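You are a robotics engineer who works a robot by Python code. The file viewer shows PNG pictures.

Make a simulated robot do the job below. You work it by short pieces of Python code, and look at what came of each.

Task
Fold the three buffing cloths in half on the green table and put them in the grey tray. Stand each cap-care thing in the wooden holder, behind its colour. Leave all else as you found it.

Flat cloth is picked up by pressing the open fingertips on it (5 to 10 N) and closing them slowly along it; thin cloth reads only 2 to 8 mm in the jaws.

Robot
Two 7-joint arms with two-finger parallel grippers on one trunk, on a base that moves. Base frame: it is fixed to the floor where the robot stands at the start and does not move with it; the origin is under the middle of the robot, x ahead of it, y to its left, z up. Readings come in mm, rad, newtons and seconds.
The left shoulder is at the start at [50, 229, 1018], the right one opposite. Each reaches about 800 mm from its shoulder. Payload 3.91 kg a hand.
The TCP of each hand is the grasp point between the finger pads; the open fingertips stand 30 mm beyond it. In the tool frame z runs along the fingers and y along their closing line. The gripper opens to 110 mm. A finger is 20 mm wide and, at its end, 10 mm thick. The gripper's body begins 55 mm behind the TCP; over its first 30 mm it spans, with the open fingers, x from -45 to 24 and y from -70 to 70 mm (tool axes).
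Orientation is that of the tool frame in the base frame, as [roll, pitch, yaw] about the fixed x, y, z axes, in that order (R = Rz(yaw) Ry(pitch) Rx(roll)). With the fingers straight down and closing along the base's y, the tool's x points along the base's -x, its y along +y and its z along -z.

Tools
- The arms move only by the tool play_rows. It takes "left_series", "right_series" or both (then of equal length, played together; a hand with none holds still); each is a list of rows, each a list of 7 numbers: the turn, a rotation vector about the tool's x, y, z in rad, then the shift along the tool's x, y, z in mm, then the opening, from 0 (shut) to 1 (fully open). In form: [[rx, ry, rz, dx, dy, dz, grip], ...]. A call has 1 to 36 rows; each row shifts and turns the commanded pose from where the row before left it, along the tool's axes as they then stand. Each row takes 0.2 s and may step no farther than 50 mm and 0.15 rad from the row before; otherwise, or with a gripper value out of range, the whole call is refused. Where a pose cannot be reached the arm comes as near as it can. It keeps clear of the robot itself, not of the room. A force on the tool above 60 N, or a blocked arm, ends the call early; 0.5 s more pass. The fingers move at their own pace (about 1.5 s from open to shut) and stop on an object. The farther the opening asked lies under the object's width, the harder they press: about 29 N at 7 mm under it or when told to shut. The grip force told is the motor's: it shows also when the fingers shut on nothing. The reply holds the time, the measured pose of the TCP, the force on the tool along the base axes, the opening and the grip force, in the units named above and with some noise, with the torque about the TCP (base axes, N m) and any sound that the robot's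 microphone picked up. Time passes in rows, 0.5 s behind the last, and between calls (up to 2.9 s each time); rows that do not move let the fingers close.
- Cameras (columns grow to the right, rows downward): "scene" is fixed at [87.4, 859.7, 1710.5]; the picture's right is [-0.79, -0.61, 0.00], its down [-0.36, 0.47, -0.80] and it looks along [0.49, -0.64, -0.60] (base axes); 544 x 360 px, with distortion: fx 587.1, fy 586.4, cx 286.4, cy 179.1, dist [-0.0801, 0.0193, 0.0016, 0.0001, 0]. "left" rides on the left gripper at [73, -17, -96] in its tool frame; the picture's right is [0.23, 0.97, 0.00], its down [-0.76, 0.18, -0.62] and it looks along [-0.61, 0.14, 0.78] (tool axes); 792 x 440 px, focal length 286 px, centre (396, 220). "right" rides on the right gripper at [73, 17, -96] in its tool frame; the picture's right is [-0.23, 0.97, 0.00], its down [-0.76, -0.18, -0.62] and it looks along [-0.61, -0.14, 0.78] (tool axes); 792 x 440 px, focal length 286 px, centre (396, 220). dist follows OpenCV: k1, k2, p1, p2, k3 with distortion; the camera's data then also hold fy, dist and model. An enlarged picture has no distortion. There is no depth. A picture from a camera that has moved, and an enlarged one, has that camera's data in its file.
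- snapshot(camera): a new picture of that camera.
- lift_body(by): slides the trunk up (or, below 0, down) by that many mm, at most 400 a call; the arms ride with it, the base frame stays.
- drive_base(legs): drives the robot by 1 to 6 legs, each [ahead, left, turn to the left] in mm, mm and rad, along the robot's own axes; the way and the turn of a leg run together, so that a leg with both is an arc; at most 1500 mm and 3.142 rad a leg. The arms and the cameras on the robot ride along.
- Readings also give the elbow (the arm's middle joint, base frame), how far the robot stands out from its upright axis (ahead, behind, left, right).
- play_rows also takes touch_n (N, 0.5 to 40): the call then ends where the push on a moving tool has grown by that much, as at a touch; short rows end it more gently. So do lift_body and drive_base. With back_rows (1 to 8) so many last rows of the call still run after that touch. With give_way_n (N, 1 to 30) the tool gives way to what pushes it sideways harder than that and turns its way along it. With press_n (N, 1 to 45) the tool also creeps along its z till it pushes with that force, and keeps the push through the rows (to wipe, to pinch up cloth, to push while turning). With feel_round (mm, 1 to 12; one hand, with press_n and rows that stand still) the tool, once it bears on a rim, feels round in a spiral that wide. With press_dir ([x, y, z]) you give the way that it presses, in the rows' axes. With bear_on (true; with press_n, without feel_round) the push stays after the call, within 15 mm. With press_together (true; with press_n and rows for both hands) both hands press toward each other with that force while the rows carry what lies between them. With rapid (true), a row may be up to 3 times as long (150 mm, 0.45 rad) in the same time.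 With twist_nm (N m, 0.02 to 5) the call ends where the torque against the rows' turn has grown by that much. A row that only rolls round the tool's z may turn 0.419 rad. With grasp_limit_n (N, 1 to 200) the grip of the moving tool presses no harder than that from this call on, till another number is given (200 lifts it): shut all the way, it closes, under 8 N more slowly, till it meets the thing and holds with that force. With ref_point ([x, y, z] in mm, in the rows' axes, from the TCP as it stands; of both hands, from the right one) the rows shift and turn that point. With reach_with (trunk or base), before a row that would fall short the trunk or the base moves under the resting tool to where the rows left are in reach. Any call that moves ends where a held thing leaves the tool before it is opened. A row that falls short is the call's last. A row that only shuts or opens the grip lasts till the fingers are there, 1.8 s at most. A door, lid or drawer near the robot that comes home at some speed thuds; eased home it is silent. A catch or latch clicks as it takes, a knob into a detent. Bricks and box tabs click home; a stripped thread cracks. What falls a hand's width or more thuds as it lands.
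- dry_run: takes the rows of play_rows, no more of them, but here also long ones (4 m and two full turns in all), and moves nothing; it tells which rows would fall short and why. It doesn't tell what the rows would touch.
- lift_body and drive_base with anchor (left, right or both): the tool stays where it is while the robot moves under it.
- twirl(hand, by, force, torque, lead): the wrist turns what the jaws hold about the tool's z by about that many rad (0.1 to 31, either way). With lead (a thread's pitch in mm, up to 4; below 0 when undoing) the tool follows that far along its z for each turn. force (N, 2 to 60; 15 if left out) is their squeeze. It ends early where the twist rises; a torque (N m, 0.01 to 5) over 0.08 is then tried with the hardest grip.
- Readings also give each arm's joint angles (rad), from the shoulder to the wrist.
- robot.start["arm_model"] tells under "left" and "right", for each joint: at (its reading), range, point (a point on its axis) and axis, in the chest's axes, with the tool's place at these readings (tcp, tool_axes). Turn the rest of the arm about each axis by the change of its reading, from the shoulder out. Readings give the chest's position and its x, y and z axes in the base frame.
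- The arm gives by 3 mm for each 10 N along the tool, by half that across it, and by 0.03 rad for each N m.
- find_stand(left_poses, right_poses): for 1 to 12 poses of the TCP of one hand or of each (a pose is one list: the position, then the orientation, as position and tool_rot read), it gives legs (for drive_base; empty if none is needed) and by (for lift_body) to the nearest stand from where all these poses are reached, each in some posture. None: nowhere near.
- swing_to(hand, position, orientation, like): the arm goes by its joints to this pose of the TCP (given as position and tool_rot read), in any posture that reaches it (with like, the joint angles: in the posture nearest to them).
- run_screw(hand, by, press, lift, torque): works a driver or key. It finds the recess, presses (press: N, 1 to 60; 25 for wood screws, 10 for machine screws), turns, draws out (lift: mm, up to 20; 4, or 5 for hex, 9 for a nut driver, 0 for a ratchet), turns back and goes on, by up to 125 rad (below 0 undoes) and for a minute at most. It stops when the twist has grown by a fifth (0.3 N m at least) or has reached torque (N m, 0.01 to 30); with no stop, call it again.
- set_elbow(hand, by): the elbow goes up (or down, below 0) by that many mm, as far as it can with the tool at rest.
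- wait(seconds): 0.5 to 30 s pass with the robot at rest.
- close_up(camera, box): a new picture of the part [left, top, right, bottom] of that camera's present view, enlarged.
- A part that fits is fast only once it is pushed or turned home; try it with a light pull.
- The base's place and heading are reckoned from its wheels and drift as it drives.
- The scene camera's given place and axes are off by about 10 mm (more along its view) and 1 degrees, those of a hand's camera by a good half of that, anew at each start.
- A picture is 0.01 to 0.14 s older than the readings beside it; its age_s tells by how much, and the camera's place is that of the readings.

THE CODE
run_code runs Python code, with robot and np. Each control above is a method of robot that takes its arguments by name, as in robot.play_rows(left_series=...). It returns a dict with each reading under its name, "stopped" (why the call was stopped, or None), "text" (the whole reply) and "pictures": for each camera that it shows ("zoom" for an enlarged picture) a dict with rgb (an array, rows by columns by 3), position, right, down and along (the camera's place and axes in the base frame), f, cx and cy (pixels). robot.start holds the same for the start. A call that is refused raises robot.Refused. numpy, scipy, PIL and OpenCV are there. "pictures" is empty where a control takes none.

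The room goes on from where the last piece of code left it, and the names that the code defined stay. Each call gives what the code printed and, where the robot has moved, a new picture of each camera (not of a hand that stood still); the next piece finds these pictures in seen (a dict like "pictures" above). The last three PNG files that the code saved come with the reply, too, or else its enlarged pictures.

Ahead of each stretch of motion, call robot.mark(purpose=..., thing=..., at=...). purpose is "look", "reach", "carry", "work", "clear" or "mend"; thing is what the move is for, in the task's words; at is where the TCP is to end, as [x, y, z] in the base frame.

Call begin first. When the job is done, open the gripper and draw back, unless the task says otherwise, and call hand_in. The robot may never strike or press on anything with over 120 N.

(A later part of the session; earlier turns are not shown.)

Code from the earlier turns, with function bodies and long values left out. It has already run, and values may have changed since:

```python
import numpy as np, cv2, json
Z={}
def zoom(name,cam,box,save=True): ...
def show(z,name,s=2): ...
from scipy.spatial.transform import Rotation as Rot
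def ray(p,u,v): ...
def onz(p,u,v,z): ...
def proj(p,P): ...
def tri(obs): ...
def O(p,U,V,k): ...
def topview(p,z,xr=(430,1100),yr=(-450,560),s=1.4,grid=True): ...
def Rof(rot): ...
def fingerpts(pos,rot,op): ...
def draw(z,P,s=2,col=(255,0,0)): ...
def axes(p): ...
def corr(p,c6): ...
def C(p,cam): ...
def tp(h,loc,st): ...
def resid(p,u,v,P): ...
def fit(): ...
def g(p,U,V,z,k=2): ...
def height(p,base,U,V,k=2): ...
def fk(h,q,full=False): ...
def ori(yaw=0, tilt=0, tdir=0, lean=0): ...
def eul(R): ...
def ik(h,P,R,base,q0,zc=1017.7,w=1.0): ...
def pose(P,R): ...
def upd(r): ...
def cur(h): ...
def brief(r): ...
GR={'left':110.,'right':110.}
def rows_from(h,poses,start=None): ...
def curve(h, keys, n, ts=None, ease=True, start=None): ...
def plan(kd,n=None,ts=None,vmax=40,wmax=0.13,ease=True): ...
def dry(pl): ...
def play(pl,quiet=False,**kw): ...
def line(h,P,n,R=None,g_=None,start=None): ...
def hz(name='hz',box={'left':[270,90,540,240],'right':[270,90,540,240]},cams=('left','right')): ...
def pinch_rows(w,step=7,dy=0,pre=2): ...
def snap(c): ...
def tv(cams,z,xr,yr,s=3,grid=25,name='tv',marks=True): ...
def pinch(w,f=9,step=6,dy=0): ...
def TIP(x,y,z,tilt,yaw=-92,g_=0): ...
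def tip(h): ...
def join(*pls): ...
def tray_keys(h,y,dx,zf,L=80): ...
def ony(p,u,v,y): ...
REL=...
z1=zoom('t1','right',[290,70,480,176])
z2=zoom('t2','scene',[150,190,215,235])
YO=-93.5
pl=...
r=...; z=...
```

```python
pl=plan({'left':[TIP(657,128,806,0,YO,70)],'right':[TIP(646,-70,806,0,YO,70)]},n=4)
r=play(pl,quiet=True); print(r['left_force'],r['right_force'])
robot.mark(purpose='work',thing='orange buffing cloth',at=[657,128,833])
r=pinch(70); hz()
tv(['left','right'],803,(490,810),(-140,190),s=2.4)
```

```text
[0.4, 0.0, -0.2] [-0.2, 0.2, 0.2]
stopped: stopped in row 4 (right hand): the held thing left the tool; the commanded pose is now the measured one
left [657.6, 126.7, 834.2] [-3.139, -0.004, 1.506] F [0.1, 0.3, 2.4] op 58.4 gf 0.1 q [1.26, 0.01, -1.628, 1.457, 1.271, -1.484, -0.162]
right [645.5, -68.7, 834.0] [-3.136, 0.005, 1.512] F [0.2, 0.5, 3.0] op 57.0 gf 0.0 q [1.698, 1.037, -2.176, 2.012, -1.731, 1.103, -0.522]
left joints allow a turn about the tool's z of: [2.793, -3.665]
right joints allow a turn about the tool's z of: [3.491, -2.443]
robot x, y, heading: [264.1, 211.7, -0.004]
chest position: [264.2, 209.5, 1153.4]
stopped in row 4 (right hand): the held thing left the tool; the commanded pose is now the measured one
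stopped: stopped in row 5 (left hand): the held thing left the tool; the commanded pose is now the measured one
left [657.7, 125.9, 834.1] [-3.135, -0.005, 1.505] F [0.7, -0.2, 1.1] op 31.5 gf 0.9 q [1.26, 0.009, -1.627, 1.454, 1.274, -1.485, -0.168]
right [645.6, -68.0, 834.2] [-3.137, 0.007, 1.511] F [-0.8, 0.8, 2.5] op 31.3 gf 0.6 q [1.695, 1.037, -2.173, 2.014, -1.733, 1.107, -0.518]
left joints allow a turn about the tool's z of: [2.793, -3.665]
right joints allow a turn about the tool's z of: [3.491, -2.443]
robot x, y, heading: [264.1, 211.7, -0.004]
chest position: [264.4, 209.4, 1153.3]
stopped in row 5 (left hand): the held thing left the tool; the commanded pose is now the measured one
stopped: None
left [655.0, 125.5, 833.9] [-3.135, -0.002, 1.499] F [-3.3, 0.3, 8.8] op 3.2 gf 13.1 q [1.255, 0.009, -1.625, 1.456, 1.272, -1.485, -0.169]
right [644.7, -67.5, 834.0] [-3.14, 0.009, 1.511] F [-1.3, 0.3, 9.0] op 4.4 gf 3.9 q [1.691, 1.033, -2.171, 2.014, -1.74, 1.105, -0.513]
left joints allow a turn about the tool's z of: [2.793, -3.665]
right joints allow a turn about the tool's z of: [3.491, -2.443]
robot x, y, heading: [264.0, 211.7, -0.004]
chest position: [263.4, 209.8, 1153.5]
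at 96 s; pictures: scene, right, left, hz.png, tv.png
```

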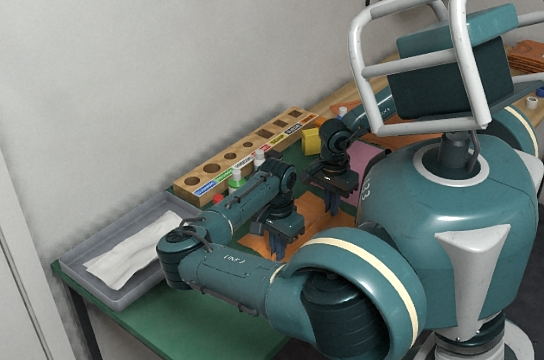

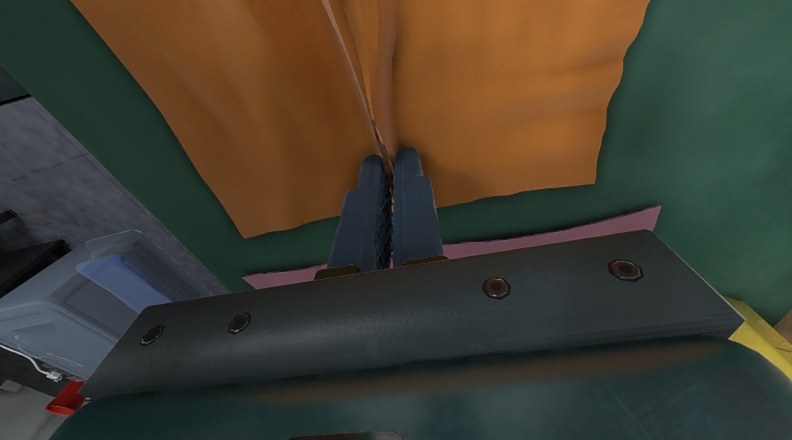

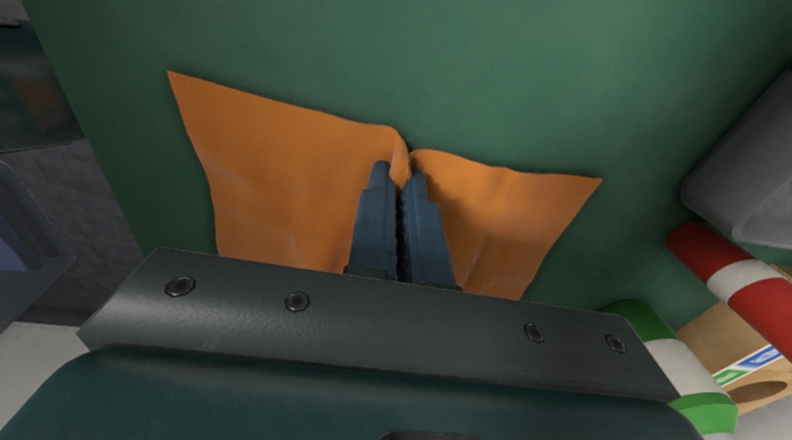

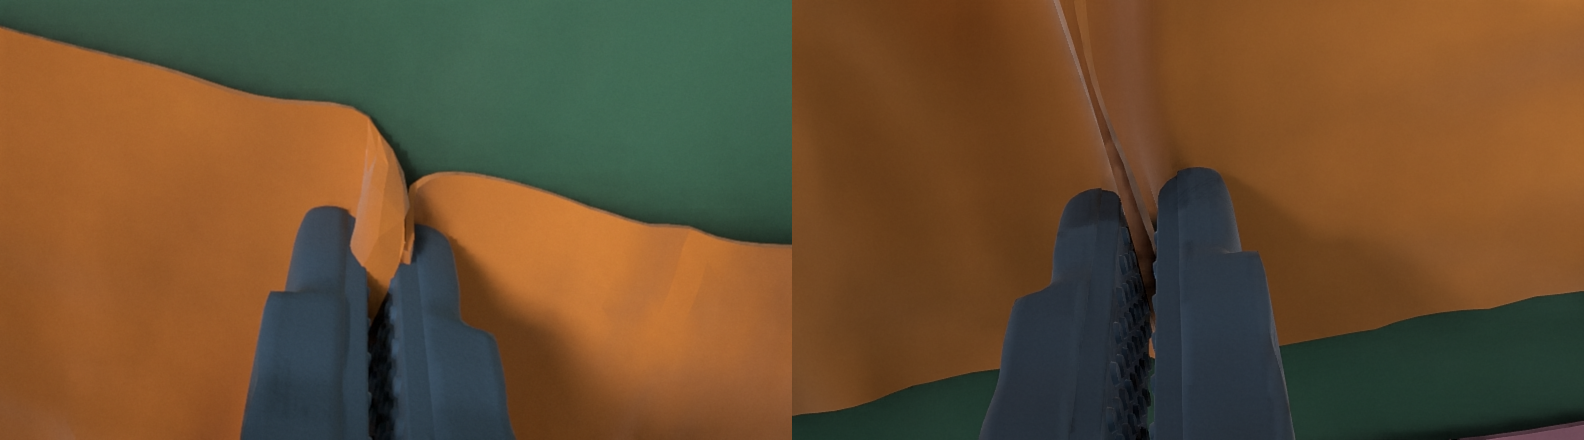

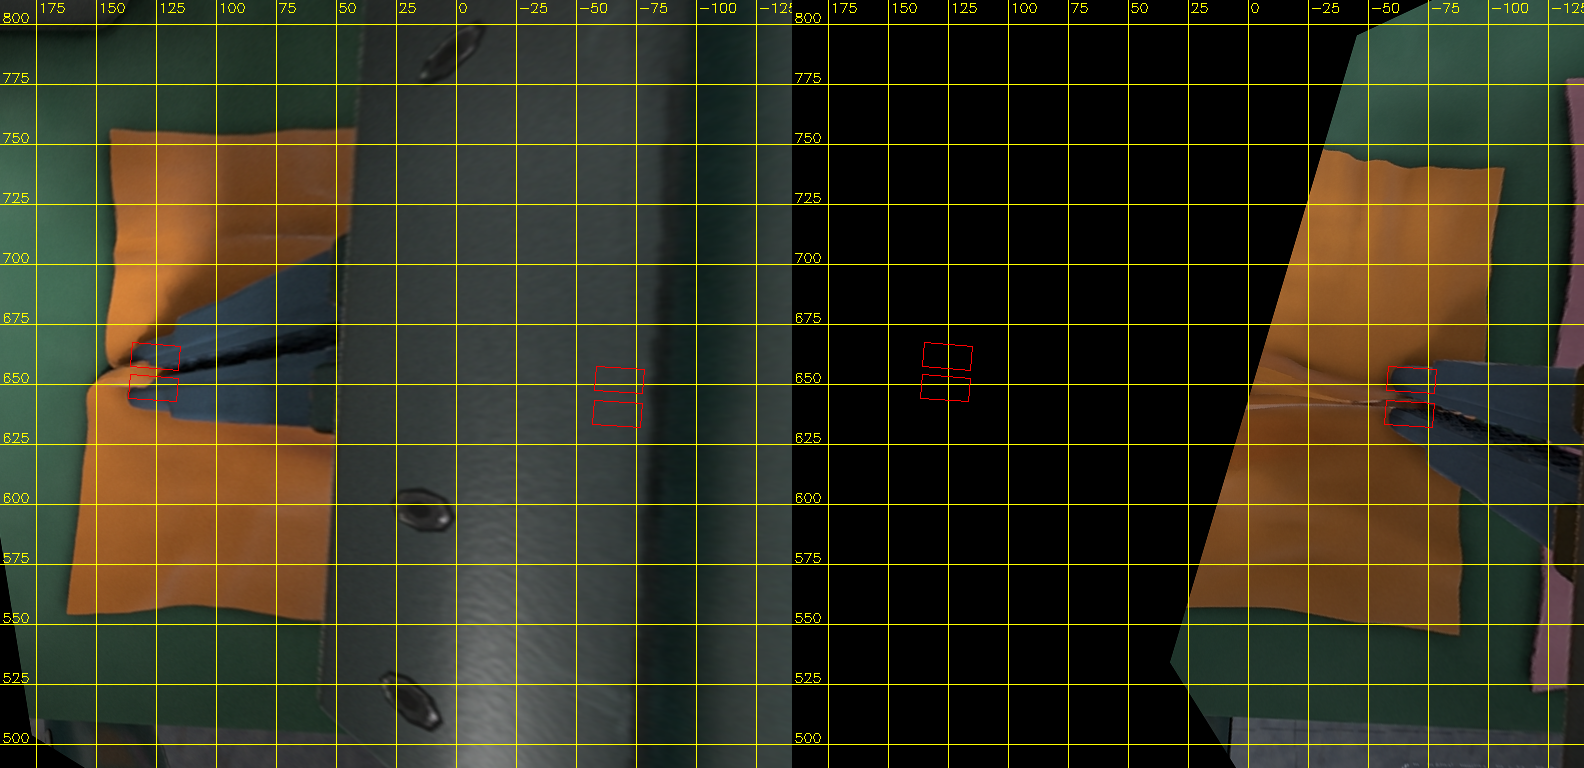

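```python
PBIN=[seen['right']]
def fold_plan(ys,yaw,x_top=772,x_end=648,n=30):
    pl={}
    for h,dx in(('left',4),('right',-4)):
        t=tip(h); y=ys[h]
        keys=[TIP(t[0]+3,t[1],850,0,yaw),TIP(t[0]+22,y,905,3,yaw),TIP(x_top-42+dx,y,938,8),TIP(x_top+dx,y,924,14),TIP(x_top-17+dx,y,901,18),TIP(x_top-57+dx,y,861,26),TIP(x_end+30+dx,y,829,34),TIP(x_end+dx,y,812,40)]
        pl[h+'_series']=[[0,0,0,0,0,0,0]]+rows_from(h,curve(h,keys,n,ts=[.12,.25,.4,.52,.61,.75,.88,1]))
    return pl
pl=fold_plan({'left':125.5,'right':-67.5},YO); r=dry(pl)
if 'every row' in r['text']:
    robot.mark(purpose='work',thing='orange buffing cloth',at=[633,126,835])
    r=play(pl); hz()
    tv(['left','right'],805,(560,810),(-140,190),s=2.4)
```

```text
31 rows; right hand would fall short: row 30, 31 (row 30: joint 5 at its end (1 is at the shoulder); short by 7.0 mm and 0.017 rad; another posture of the arm reaches the last pose; with reach_with the robot looks for a place from which the rows are in reach)
at 96 s; pictures: scene
```

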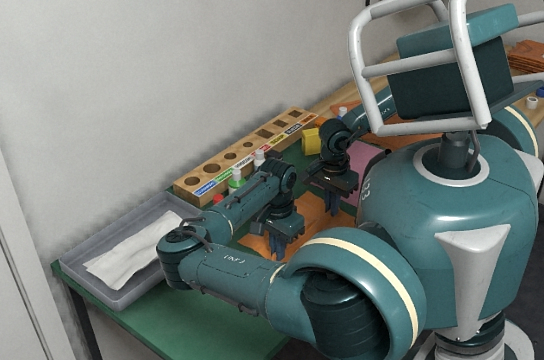

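```python
def fold_plan(ys,yaw,x_top=772,x_end=648,n=30,T=40):
    pl={}
    for h,dx in(('left',4),('right',-4)):
        t=tip(h); y=ys[h]; k=T/40
        keys=[TIP(t[0]+3,t[1],850,0,yaw),TIP(t[0]+22,y,905,3*k,yaw),TIP(x_top-42+dx,y,938,8*k),TIP(x_top+dx,y,924,14*k),TIP(x_top-17+dx,y,901,18*k),TIP(x_top-57+dx,y,861,26*k),TIP(x_end+30+dx,y,829,34*k),TIP(x_end+dx,y,812,T)]
        pl[h+'_series']=[[0,0,0,0,0,0,0]]+rows_from(h,curve(h,keys,n,ts=[.12,.25,.4,.52,.61,.75,.88,1]))
    return pl
for T in(35,32,28):
    pl=fold_plan({'left':125.5,'right':-67.5},YO,780,660,28,T)
    r=dry(join(pl,{k:REL[:6] for k in pl}))
    if 'every row' in r['text']: break
print(T)
if 'every row' in r['text']:
    robot.mark(purpose='work',thing='orange buffing cloth',at=[647,126,837])
    r=play(pl); hz()
    tv(['left','right'],805,(560,810),(-140,190),s=2.4)
```

```text
35 rows; every row is in reach
35
stopped: None
left [650.4, 126.6, 833.1] [2.526, 0.0, 1.543] F [2.1, 0.8, 1.8] op 3.2 gf 29.1 q [1.286, -0.017, -1.874, 1.775, 0.634, -1.546, 0.354]
right [641.5, -67.5, 834.7] [2.529, 0.0, 1.536] F [3.5, -0.2, 4.0] op 3.2 gf 28.8 q [1.431, 1.248, -2.124, 2.335, -2.806, 1.035, 0.019]
left joints allow a turn about the tool's z of: [3.84, -3.491]
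right joints allow a turn about the tool's z of: [3.142, -3.142]
robot x, y, heading: [264.1, 211.7, -0.004]
chest position: [264.9, 209.1, 1153.4]
at 103 s; pictures: scene, right, left, hz.png, tv.png
```

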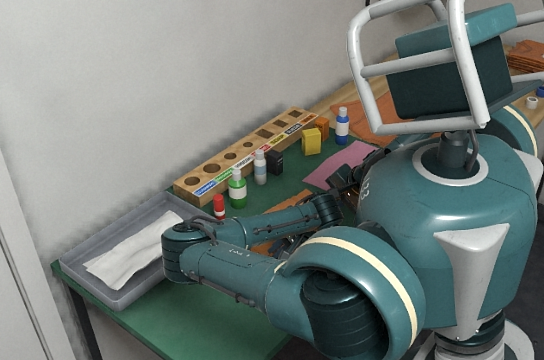

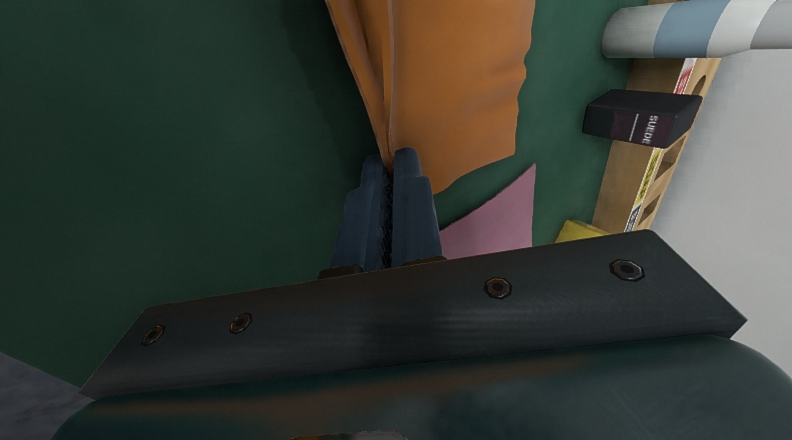

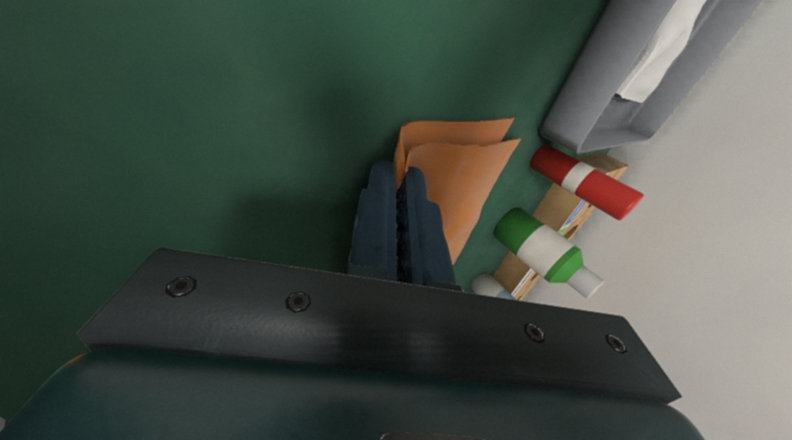

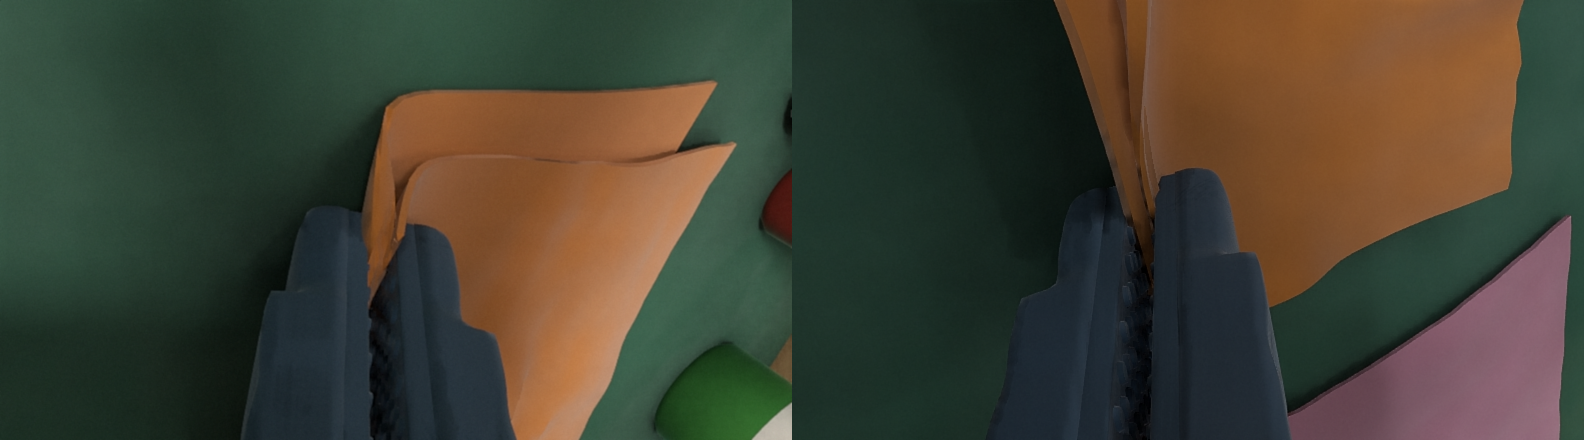

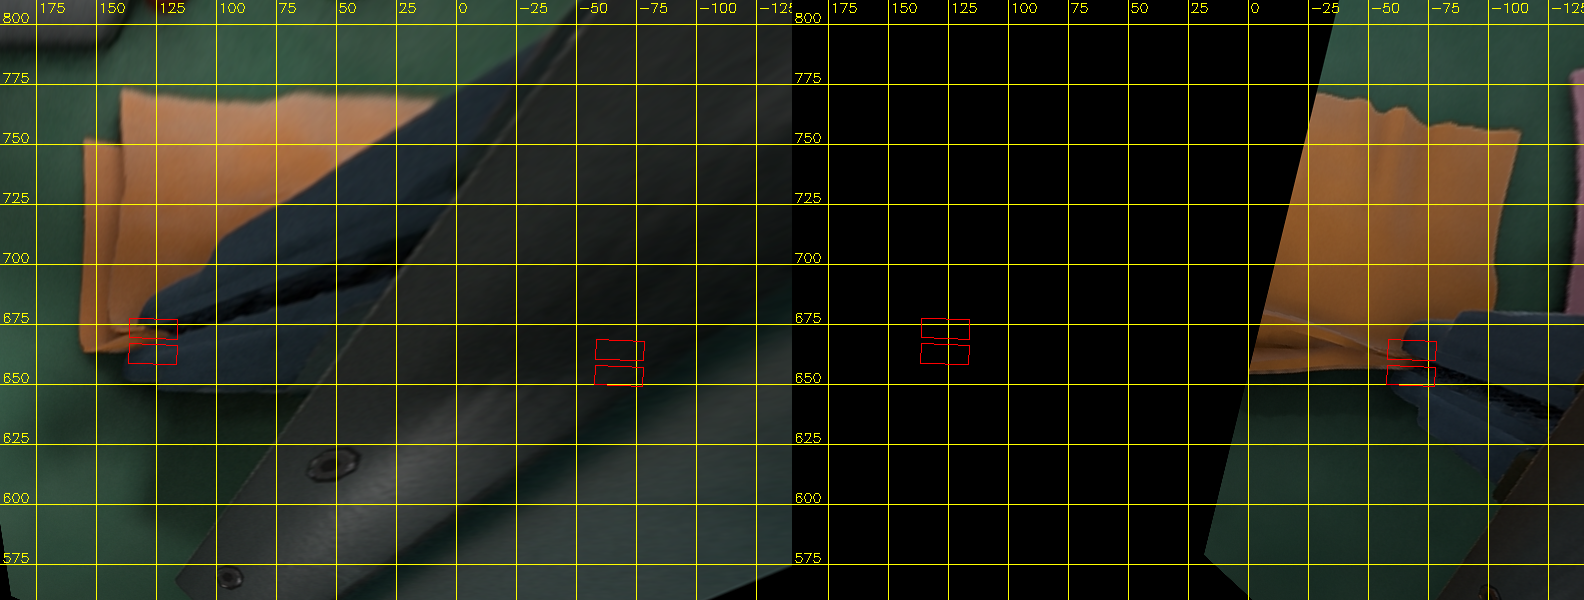

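```python
robot.mark(purpose='clear',thing='orange buffing cloth',at=[655,126,860])
def after(h,rows):
    P,R=cur(h)
    for rw in rows: P=P+R@np.array(rw[3:6]); R=R@Rot.from_rotvec(rw[:3]).as_matrix()
    return P,R
REL2=[[0,0,0,0,7,0,14/110],[0,0,0,0,6,0,26/110],[0,0,0,0,0,0,26/110],[0,0,0,0,0,-7,26/110],[0,0,0,0,0,-13,26/110],[0,0,0,0,2,-12,26/110]]
def release_hover(xs):
    pl={}
    for h in('left','right'):
        st=after(h,REL2); y=cur(h)[0][1]; GR[h]=26
        pl[h+'_series']=REL2+rows_from(h,curve(h,[TIP(xs[h],y,828,5,g_=52)],7,start=st),start=st)
    return pl
pl=release_hover({'left':666,'right':657}); r=dry(pl)
if 'every row' in r['text']:
    r=play(pl); hz()
    tv(['left','right'],805,(560,810),(-140,190),s=2.4)
```

```text
13 rows; every row is in reach
stopped: None
left [662.8, 126.7, 857.2] [3.063, 0.002, 1.538] F [-0.1, -0.3, -0.2] op 50.4 gf 0.0 q [1.286, 0.028, -1.6, 1.532, 1.208, -1.515, -0.08]
right [653.1, -67.6, 856.2] [3.06, -0.005, 1.532] F [-0.1, 0.3, 0.1] op 50.4 gf 0.0 q [1.616, 1.115, -2.005, 2.075, -1.824, 1.171, -0.52]
left joints allow a turn about the tool's z of: [2.967, -3.491]
right joints allow a turn about the tool's z of: [3.491, -2.443]
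robot x, y, heading: [264.0, 211.7, -0.004]
chest position: [264.7, 209.6, 1154.2]
at 106 s; pictures: scene, right, left, hz.png, tv.png
```

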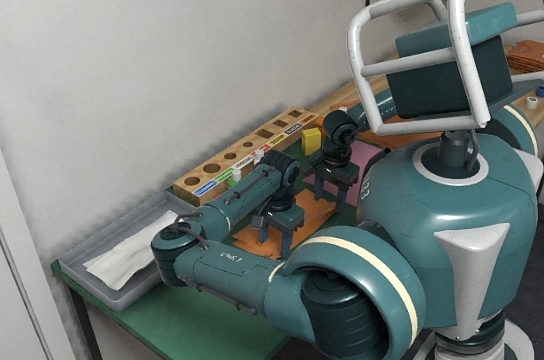

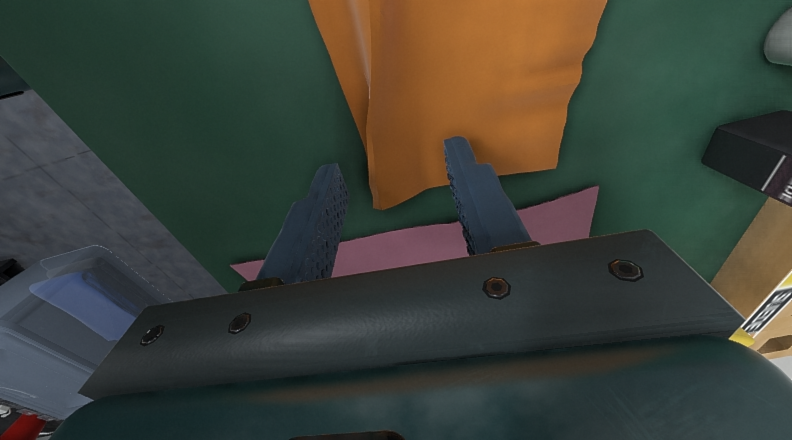

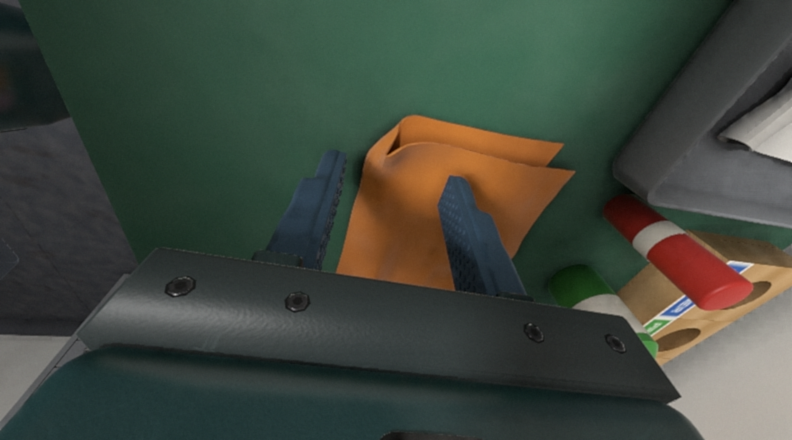

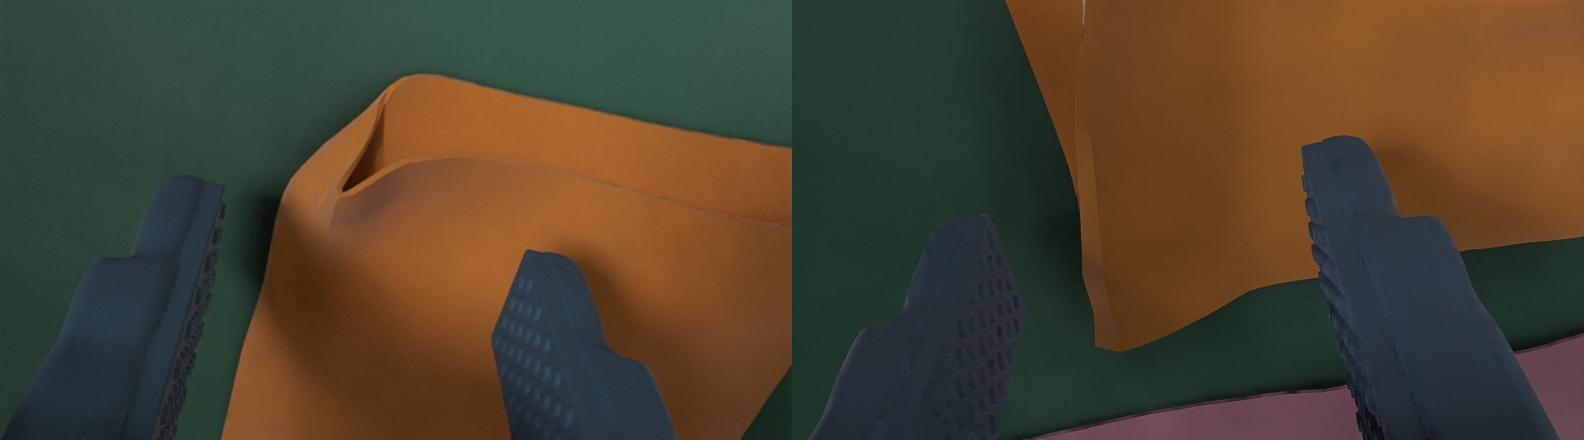

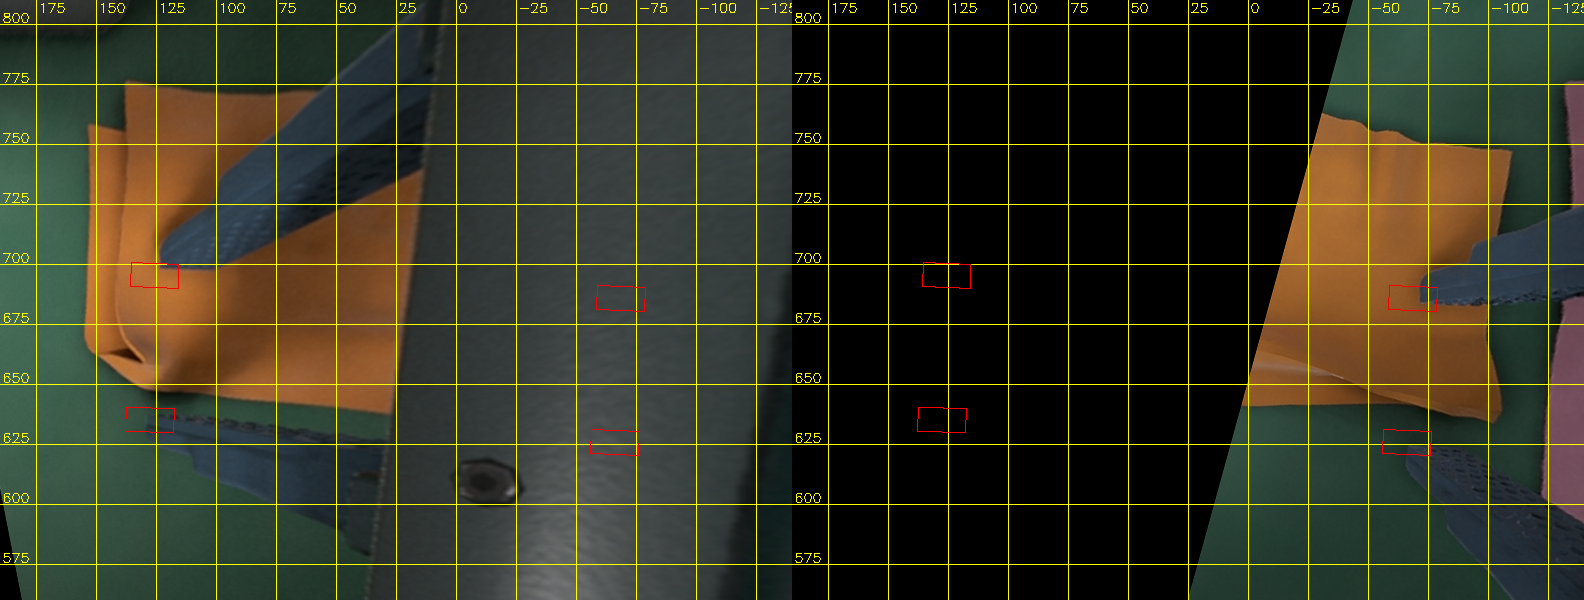

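```python
PBIN.append(seen['right'])
robot.mark(purpose='reach',thing='folded orange buffing cloth',at=[688,122,835])
pl=plan({'left':[TIP(667,122,807,5,g_=51)],'right':[TIP(661,-66,807,5,g_=51)]},n=4)
r=play(pl,quiet=True); print(r['left_force'],r['right_force'])
r=pinch(51,f=8,step=6,dy=24); hz()
tv(['left','right'],805,(560,810),(-140,190),s=2.4)
```

```text
[-0.5, -0.2, -0.1] [0.1, 0.1, 0.1]
stopped: None
left [685.9, 119.9, 834.2] [3.056, 0.0, 1.525] F [-5.5, 0.7, 8.5] op 3.0 gf 27.3 q [1.257, -0.014, -1.618, 1.388, 1.185, -1.461, -0.18]
right [680.4, -64.7, 834.4] [3.055, -0.002, 1.545] F [-3.9, 2.3, 5.4] op 5.8 gf 6.2 q [1.585, 1.021, -2.032, 1.941, -1.813, 1.103, -0.562]
left joints allow a turn about the tool's z of: [2.793, -3.84]
right joints allow a turn about the tool's z of: [3.491, -2.443]
robot x, y, heading: [264.0, 211.7, -0.004]
chest position: [263.4, 209.8, 1154.3]
at 109 s; pictures: scene, right, left, hz.png, tv.png
```

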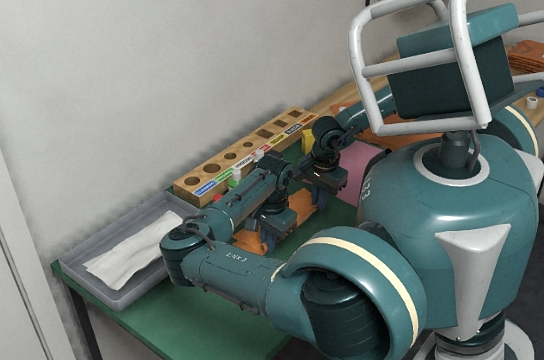

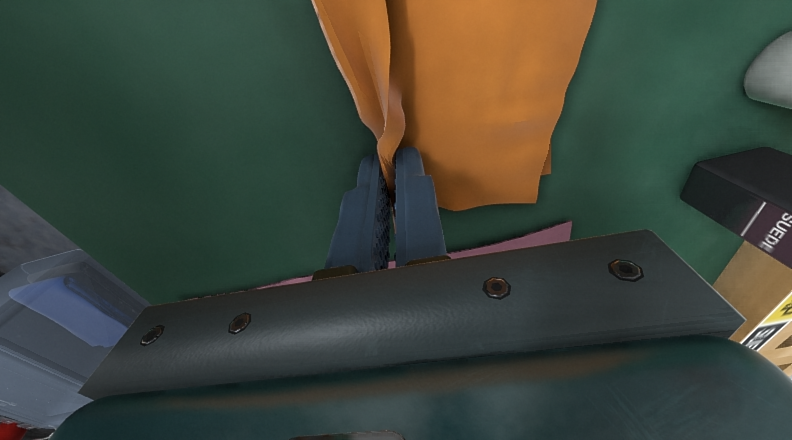

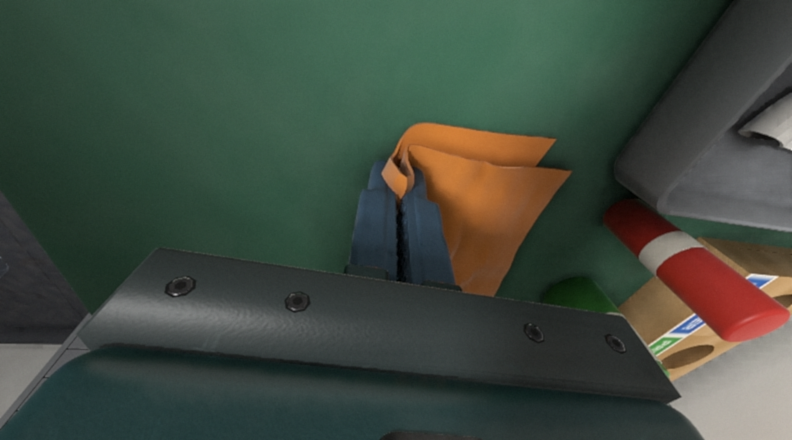

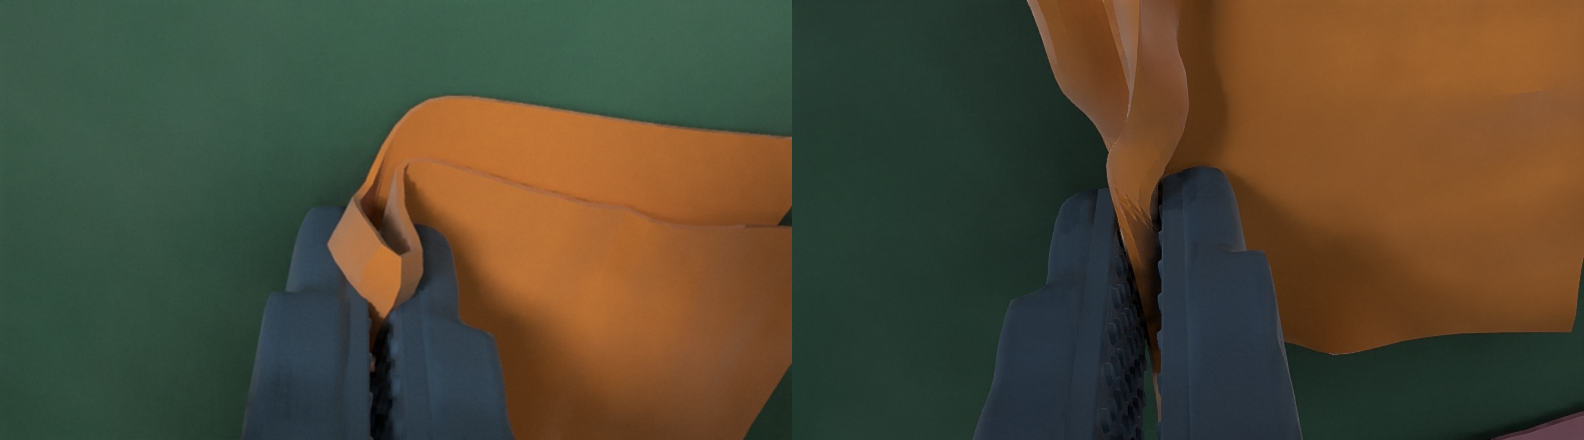

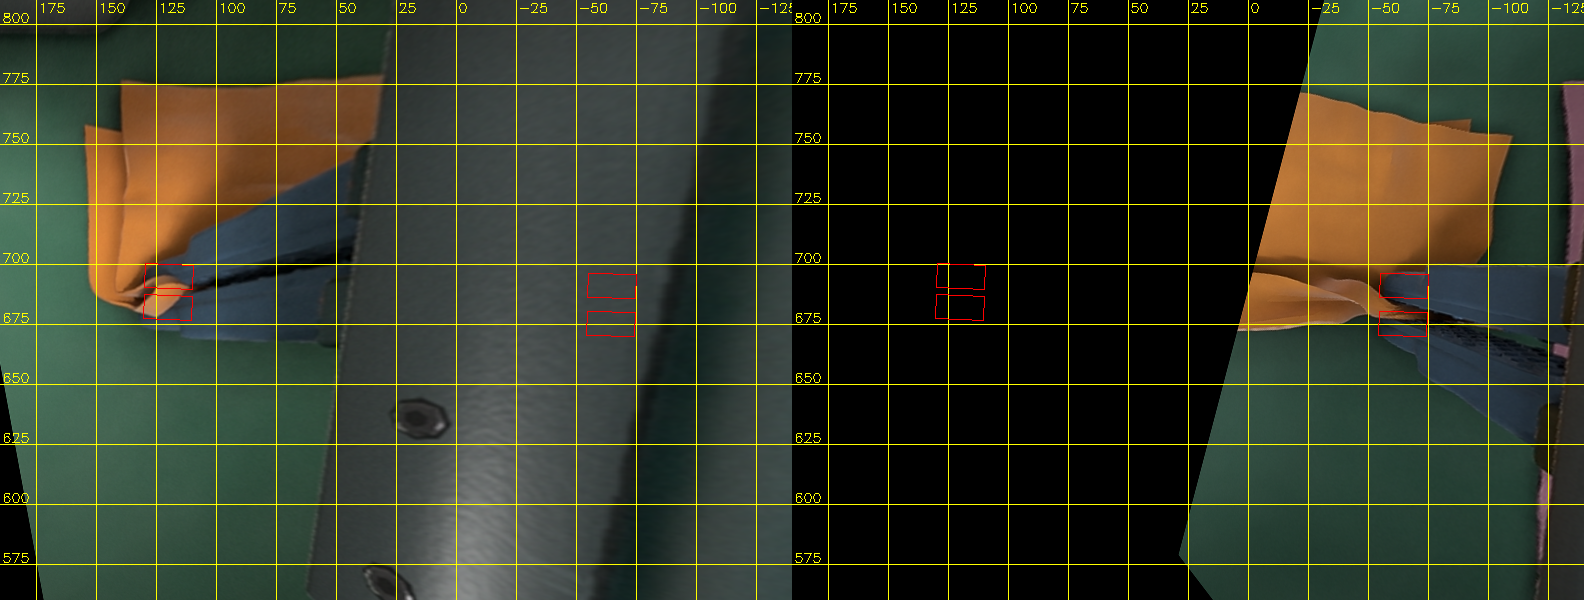

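```python
def carry_plan(ys,zf,L,xe=876,n=35):
    pl={}
    for h,dx in(('left',3),('right',-3)):
        t=tip(h); y=ys[h]; d=y-t[1]
        keys=[TIP(t[0]+2,t[1],855,8),TIP(t[0]+15,t[1]+d*.2,zf+L+30,12),TIP(t[0]+55,t[1]+d*.8,zf+L+48,20),TIP(830+dx,y,zf+L+52,28),
              TIP(940+dx,y,zf+L+42,35),TIP(974+dx,y,zf+L+16,37),TIP(966+dx,y,zf+L-4,38),TIP(938+dx,y,zf+54,39),TIP(xe+28+dx,y,zf+30,40),TIP(xe+dx,y,zf+13,40)]
        pl[h+'_series']=[[0,0,0,0,0,-2.5,0]]+rows_from(h,curve(h,keys,n,ts=[.08,.2,.36,.49,.62,.7,.76,.84,.92,1]))
    return pl
pl=carry_plan({'left':383,'right':198},810,80); r=dry(pl)
print(max(np.linalg.norm(np.array(v)[:,3:6],axis=1).max() for v in pl.values()))
if 'every row' in r['text']:
    robot.mark(purpose='carry',thing='folded orange buffing cloth',at=[860,383,846])
    r=play(pl); hz('hz',{'left':[270,20,620,214],'right':[270,0,620,194]})
    z=zoom('t','scene',[60,150,260,310]); show(z,'t')
```

```text
36 rows; every row is in reach
35.88151202476515
stopped: None
left [860.0, 385.5, 845.7] [2.438, 0.002, 1.542] F [0.6, -2.1, -0.7] op 2.8 gf 27.4 q [1.19, 0.677, -1.559, 1.593, 0.6, -0.993, -0.379]
right [857.4, 196.1, 843.9] [2.443, 0.004, 1.532] F [0.2, 2.8, 0.7] op 2.8 gf 29.1 q [1.496, 0.129, -2.019, 1.335, -2.334, 1.023, 0.08]
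left joints allow a turn about the tool's z of: [3.316, -4.538]
right joints allow a turn about the tool's z of: [3.316, -3.316]
robot x, y, heading: [264.0, 211.7, -0.004]
chest position: [264.9, 209.1, 1154.9]
at 117 s; pictures: scene, right, left, hz.png, t.png
```

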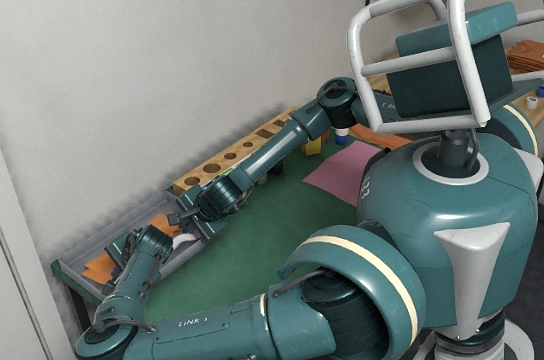

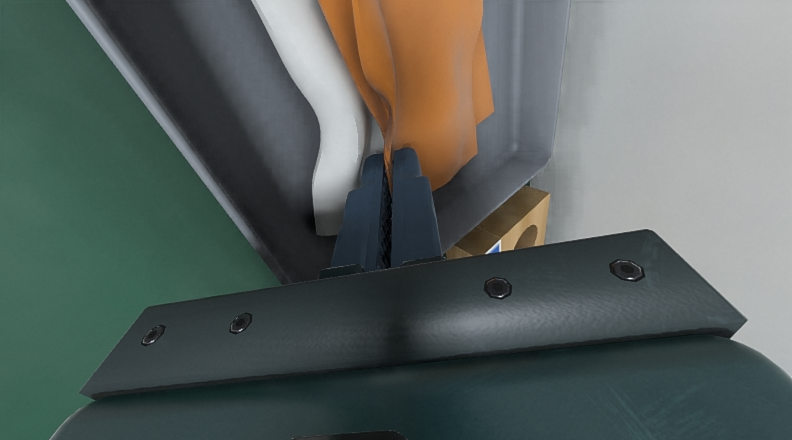

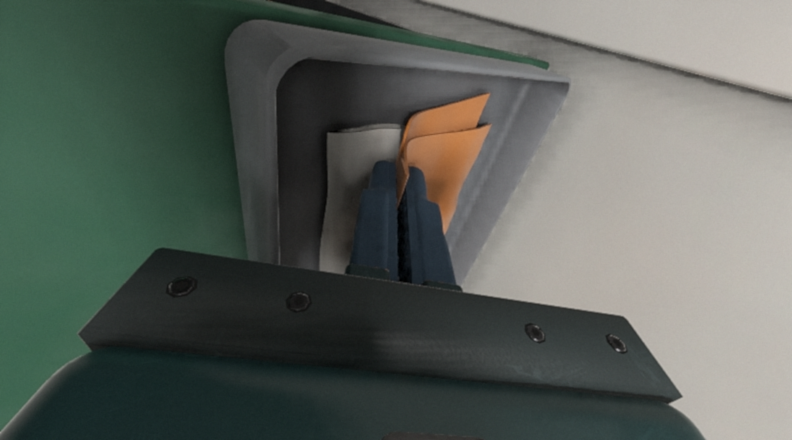

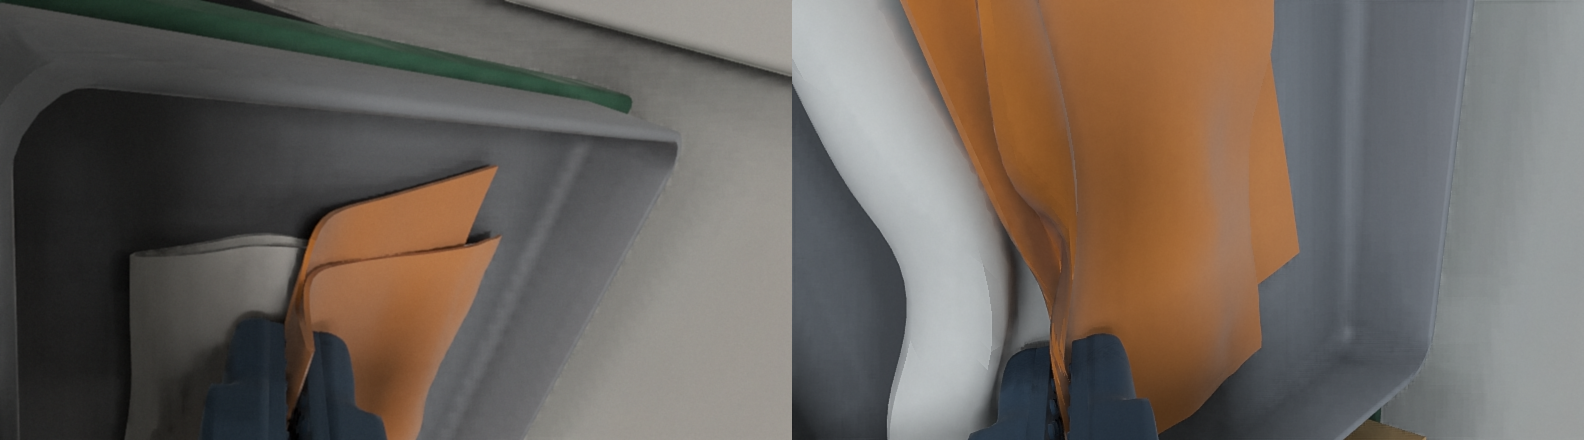

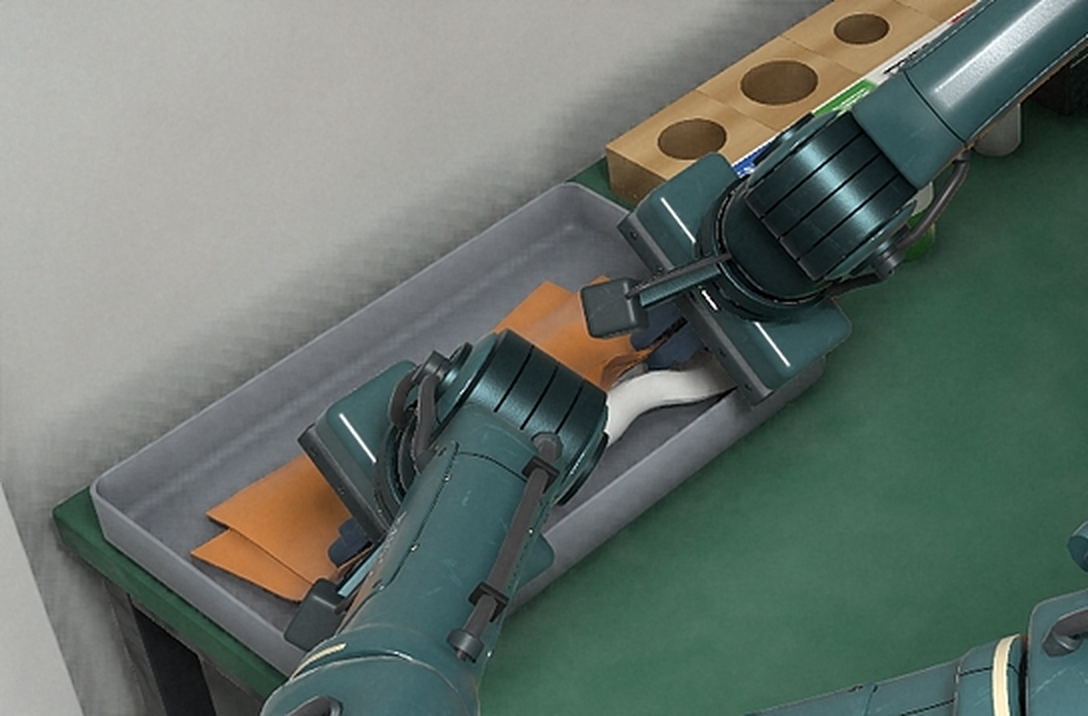

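```python
pL=C(Z['tleft'],'left'); pR=C(Z['tright'],'right'); pS=C(Z['t'],'scene')
print('L bottom',tri([(pL,497,167),(pS,191/2,553/2)]),'L top',tri([(pL,500,237),(pS,206/2,514/2)]))
print('R bottom',tri([(pR,1298-792,252),(pS,547/2,280/2)]),'R top',tri([(pR,1262-792,347),(pS,603/2,274/2)]))
tv(['left','right'],811,(790,1030),(120,450),s=2.4)
```

```text
L bottom (array([960.7, 421.8, 805.1]), [0.7, 0.7]) L top (array([973.1, 402.1, 808.3]), [1.1, 1.1])
R bottom (array([968.7, 182.3, 810.9]), [1.8, 1.8]) R top (array([930.4, 175.5, 828.1]), [0.8, 0.8])
at 117 s; pictures: tv.png
```

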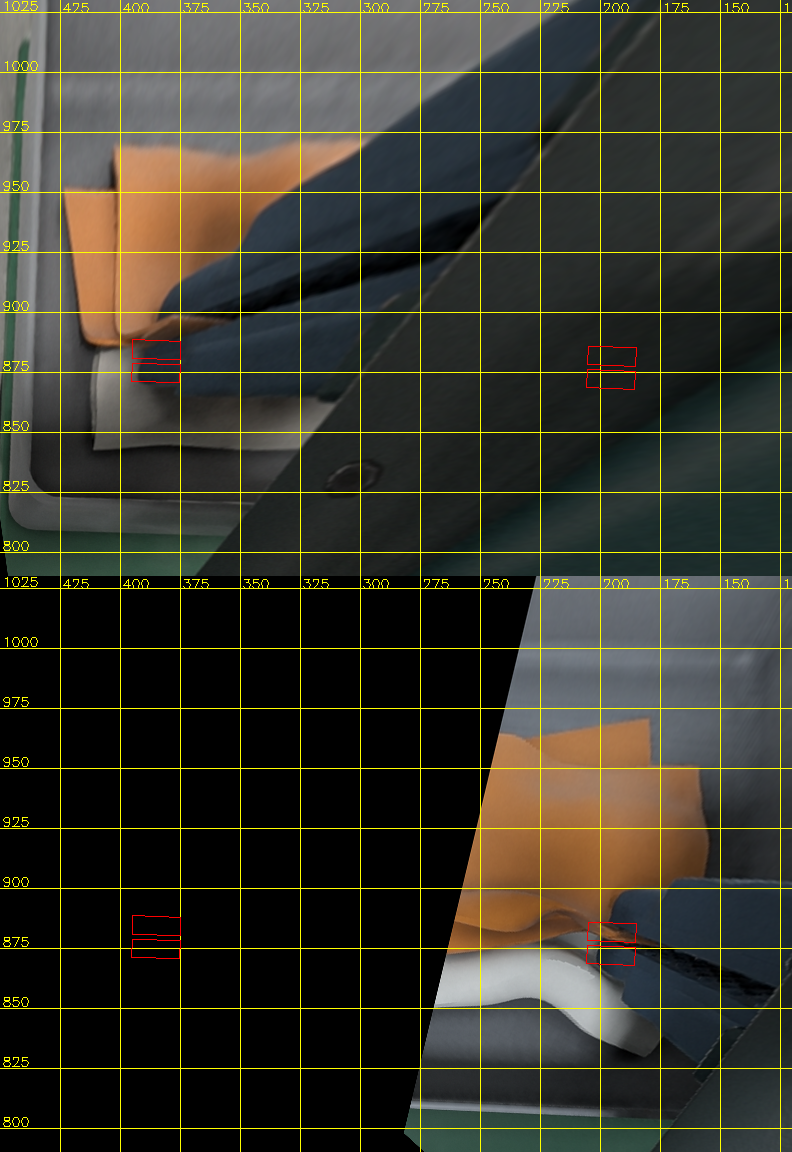

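```python
robot.mark(purpose='clear',thing='folded orange buffing cloth',at=[838,385,900])
r=play({h+'_series':REL[:7] for h in('left','right')}); hz('hz',{'left':[270,20,620,214],'right':[270,0,620,194]})
z=zoom('t','scene',[60,150,260,310]); show(z,'t')
tv(['left','right'],811,(790,1030),(120,450),s=2.4)
```

```text
stopped: None
left [837.3, 387.5, 897.0] [2.438, 0.0, 1.541] F [0.8, 0.4, -1.0] op 25.8 gf 0.0 q [1.255, 0.756, -1.518, 1.77, 0.663, -1.119, -0.382]
right [834.0, 196.6, 895.9] [2.443, 0.004, 1.532] F [0.4, 0.0, 0.2] op 25.8 gf 0.1 q [1.599, 0.19, -1.974, 1.522, -2.286, 1.134, 0.101]
left joints allow a turn about the tool's z of: [3.316, -4.538]
right joints allow a turn about the tool's z of: [3.491, -3.316]
robot x, y, heading: [264.0, 211.7, -0.004]
chest position: [265.0, 209.2, 1154.8]
at 119 s; pictures: scene, right, left, hz.png, t.png, tv.png
```

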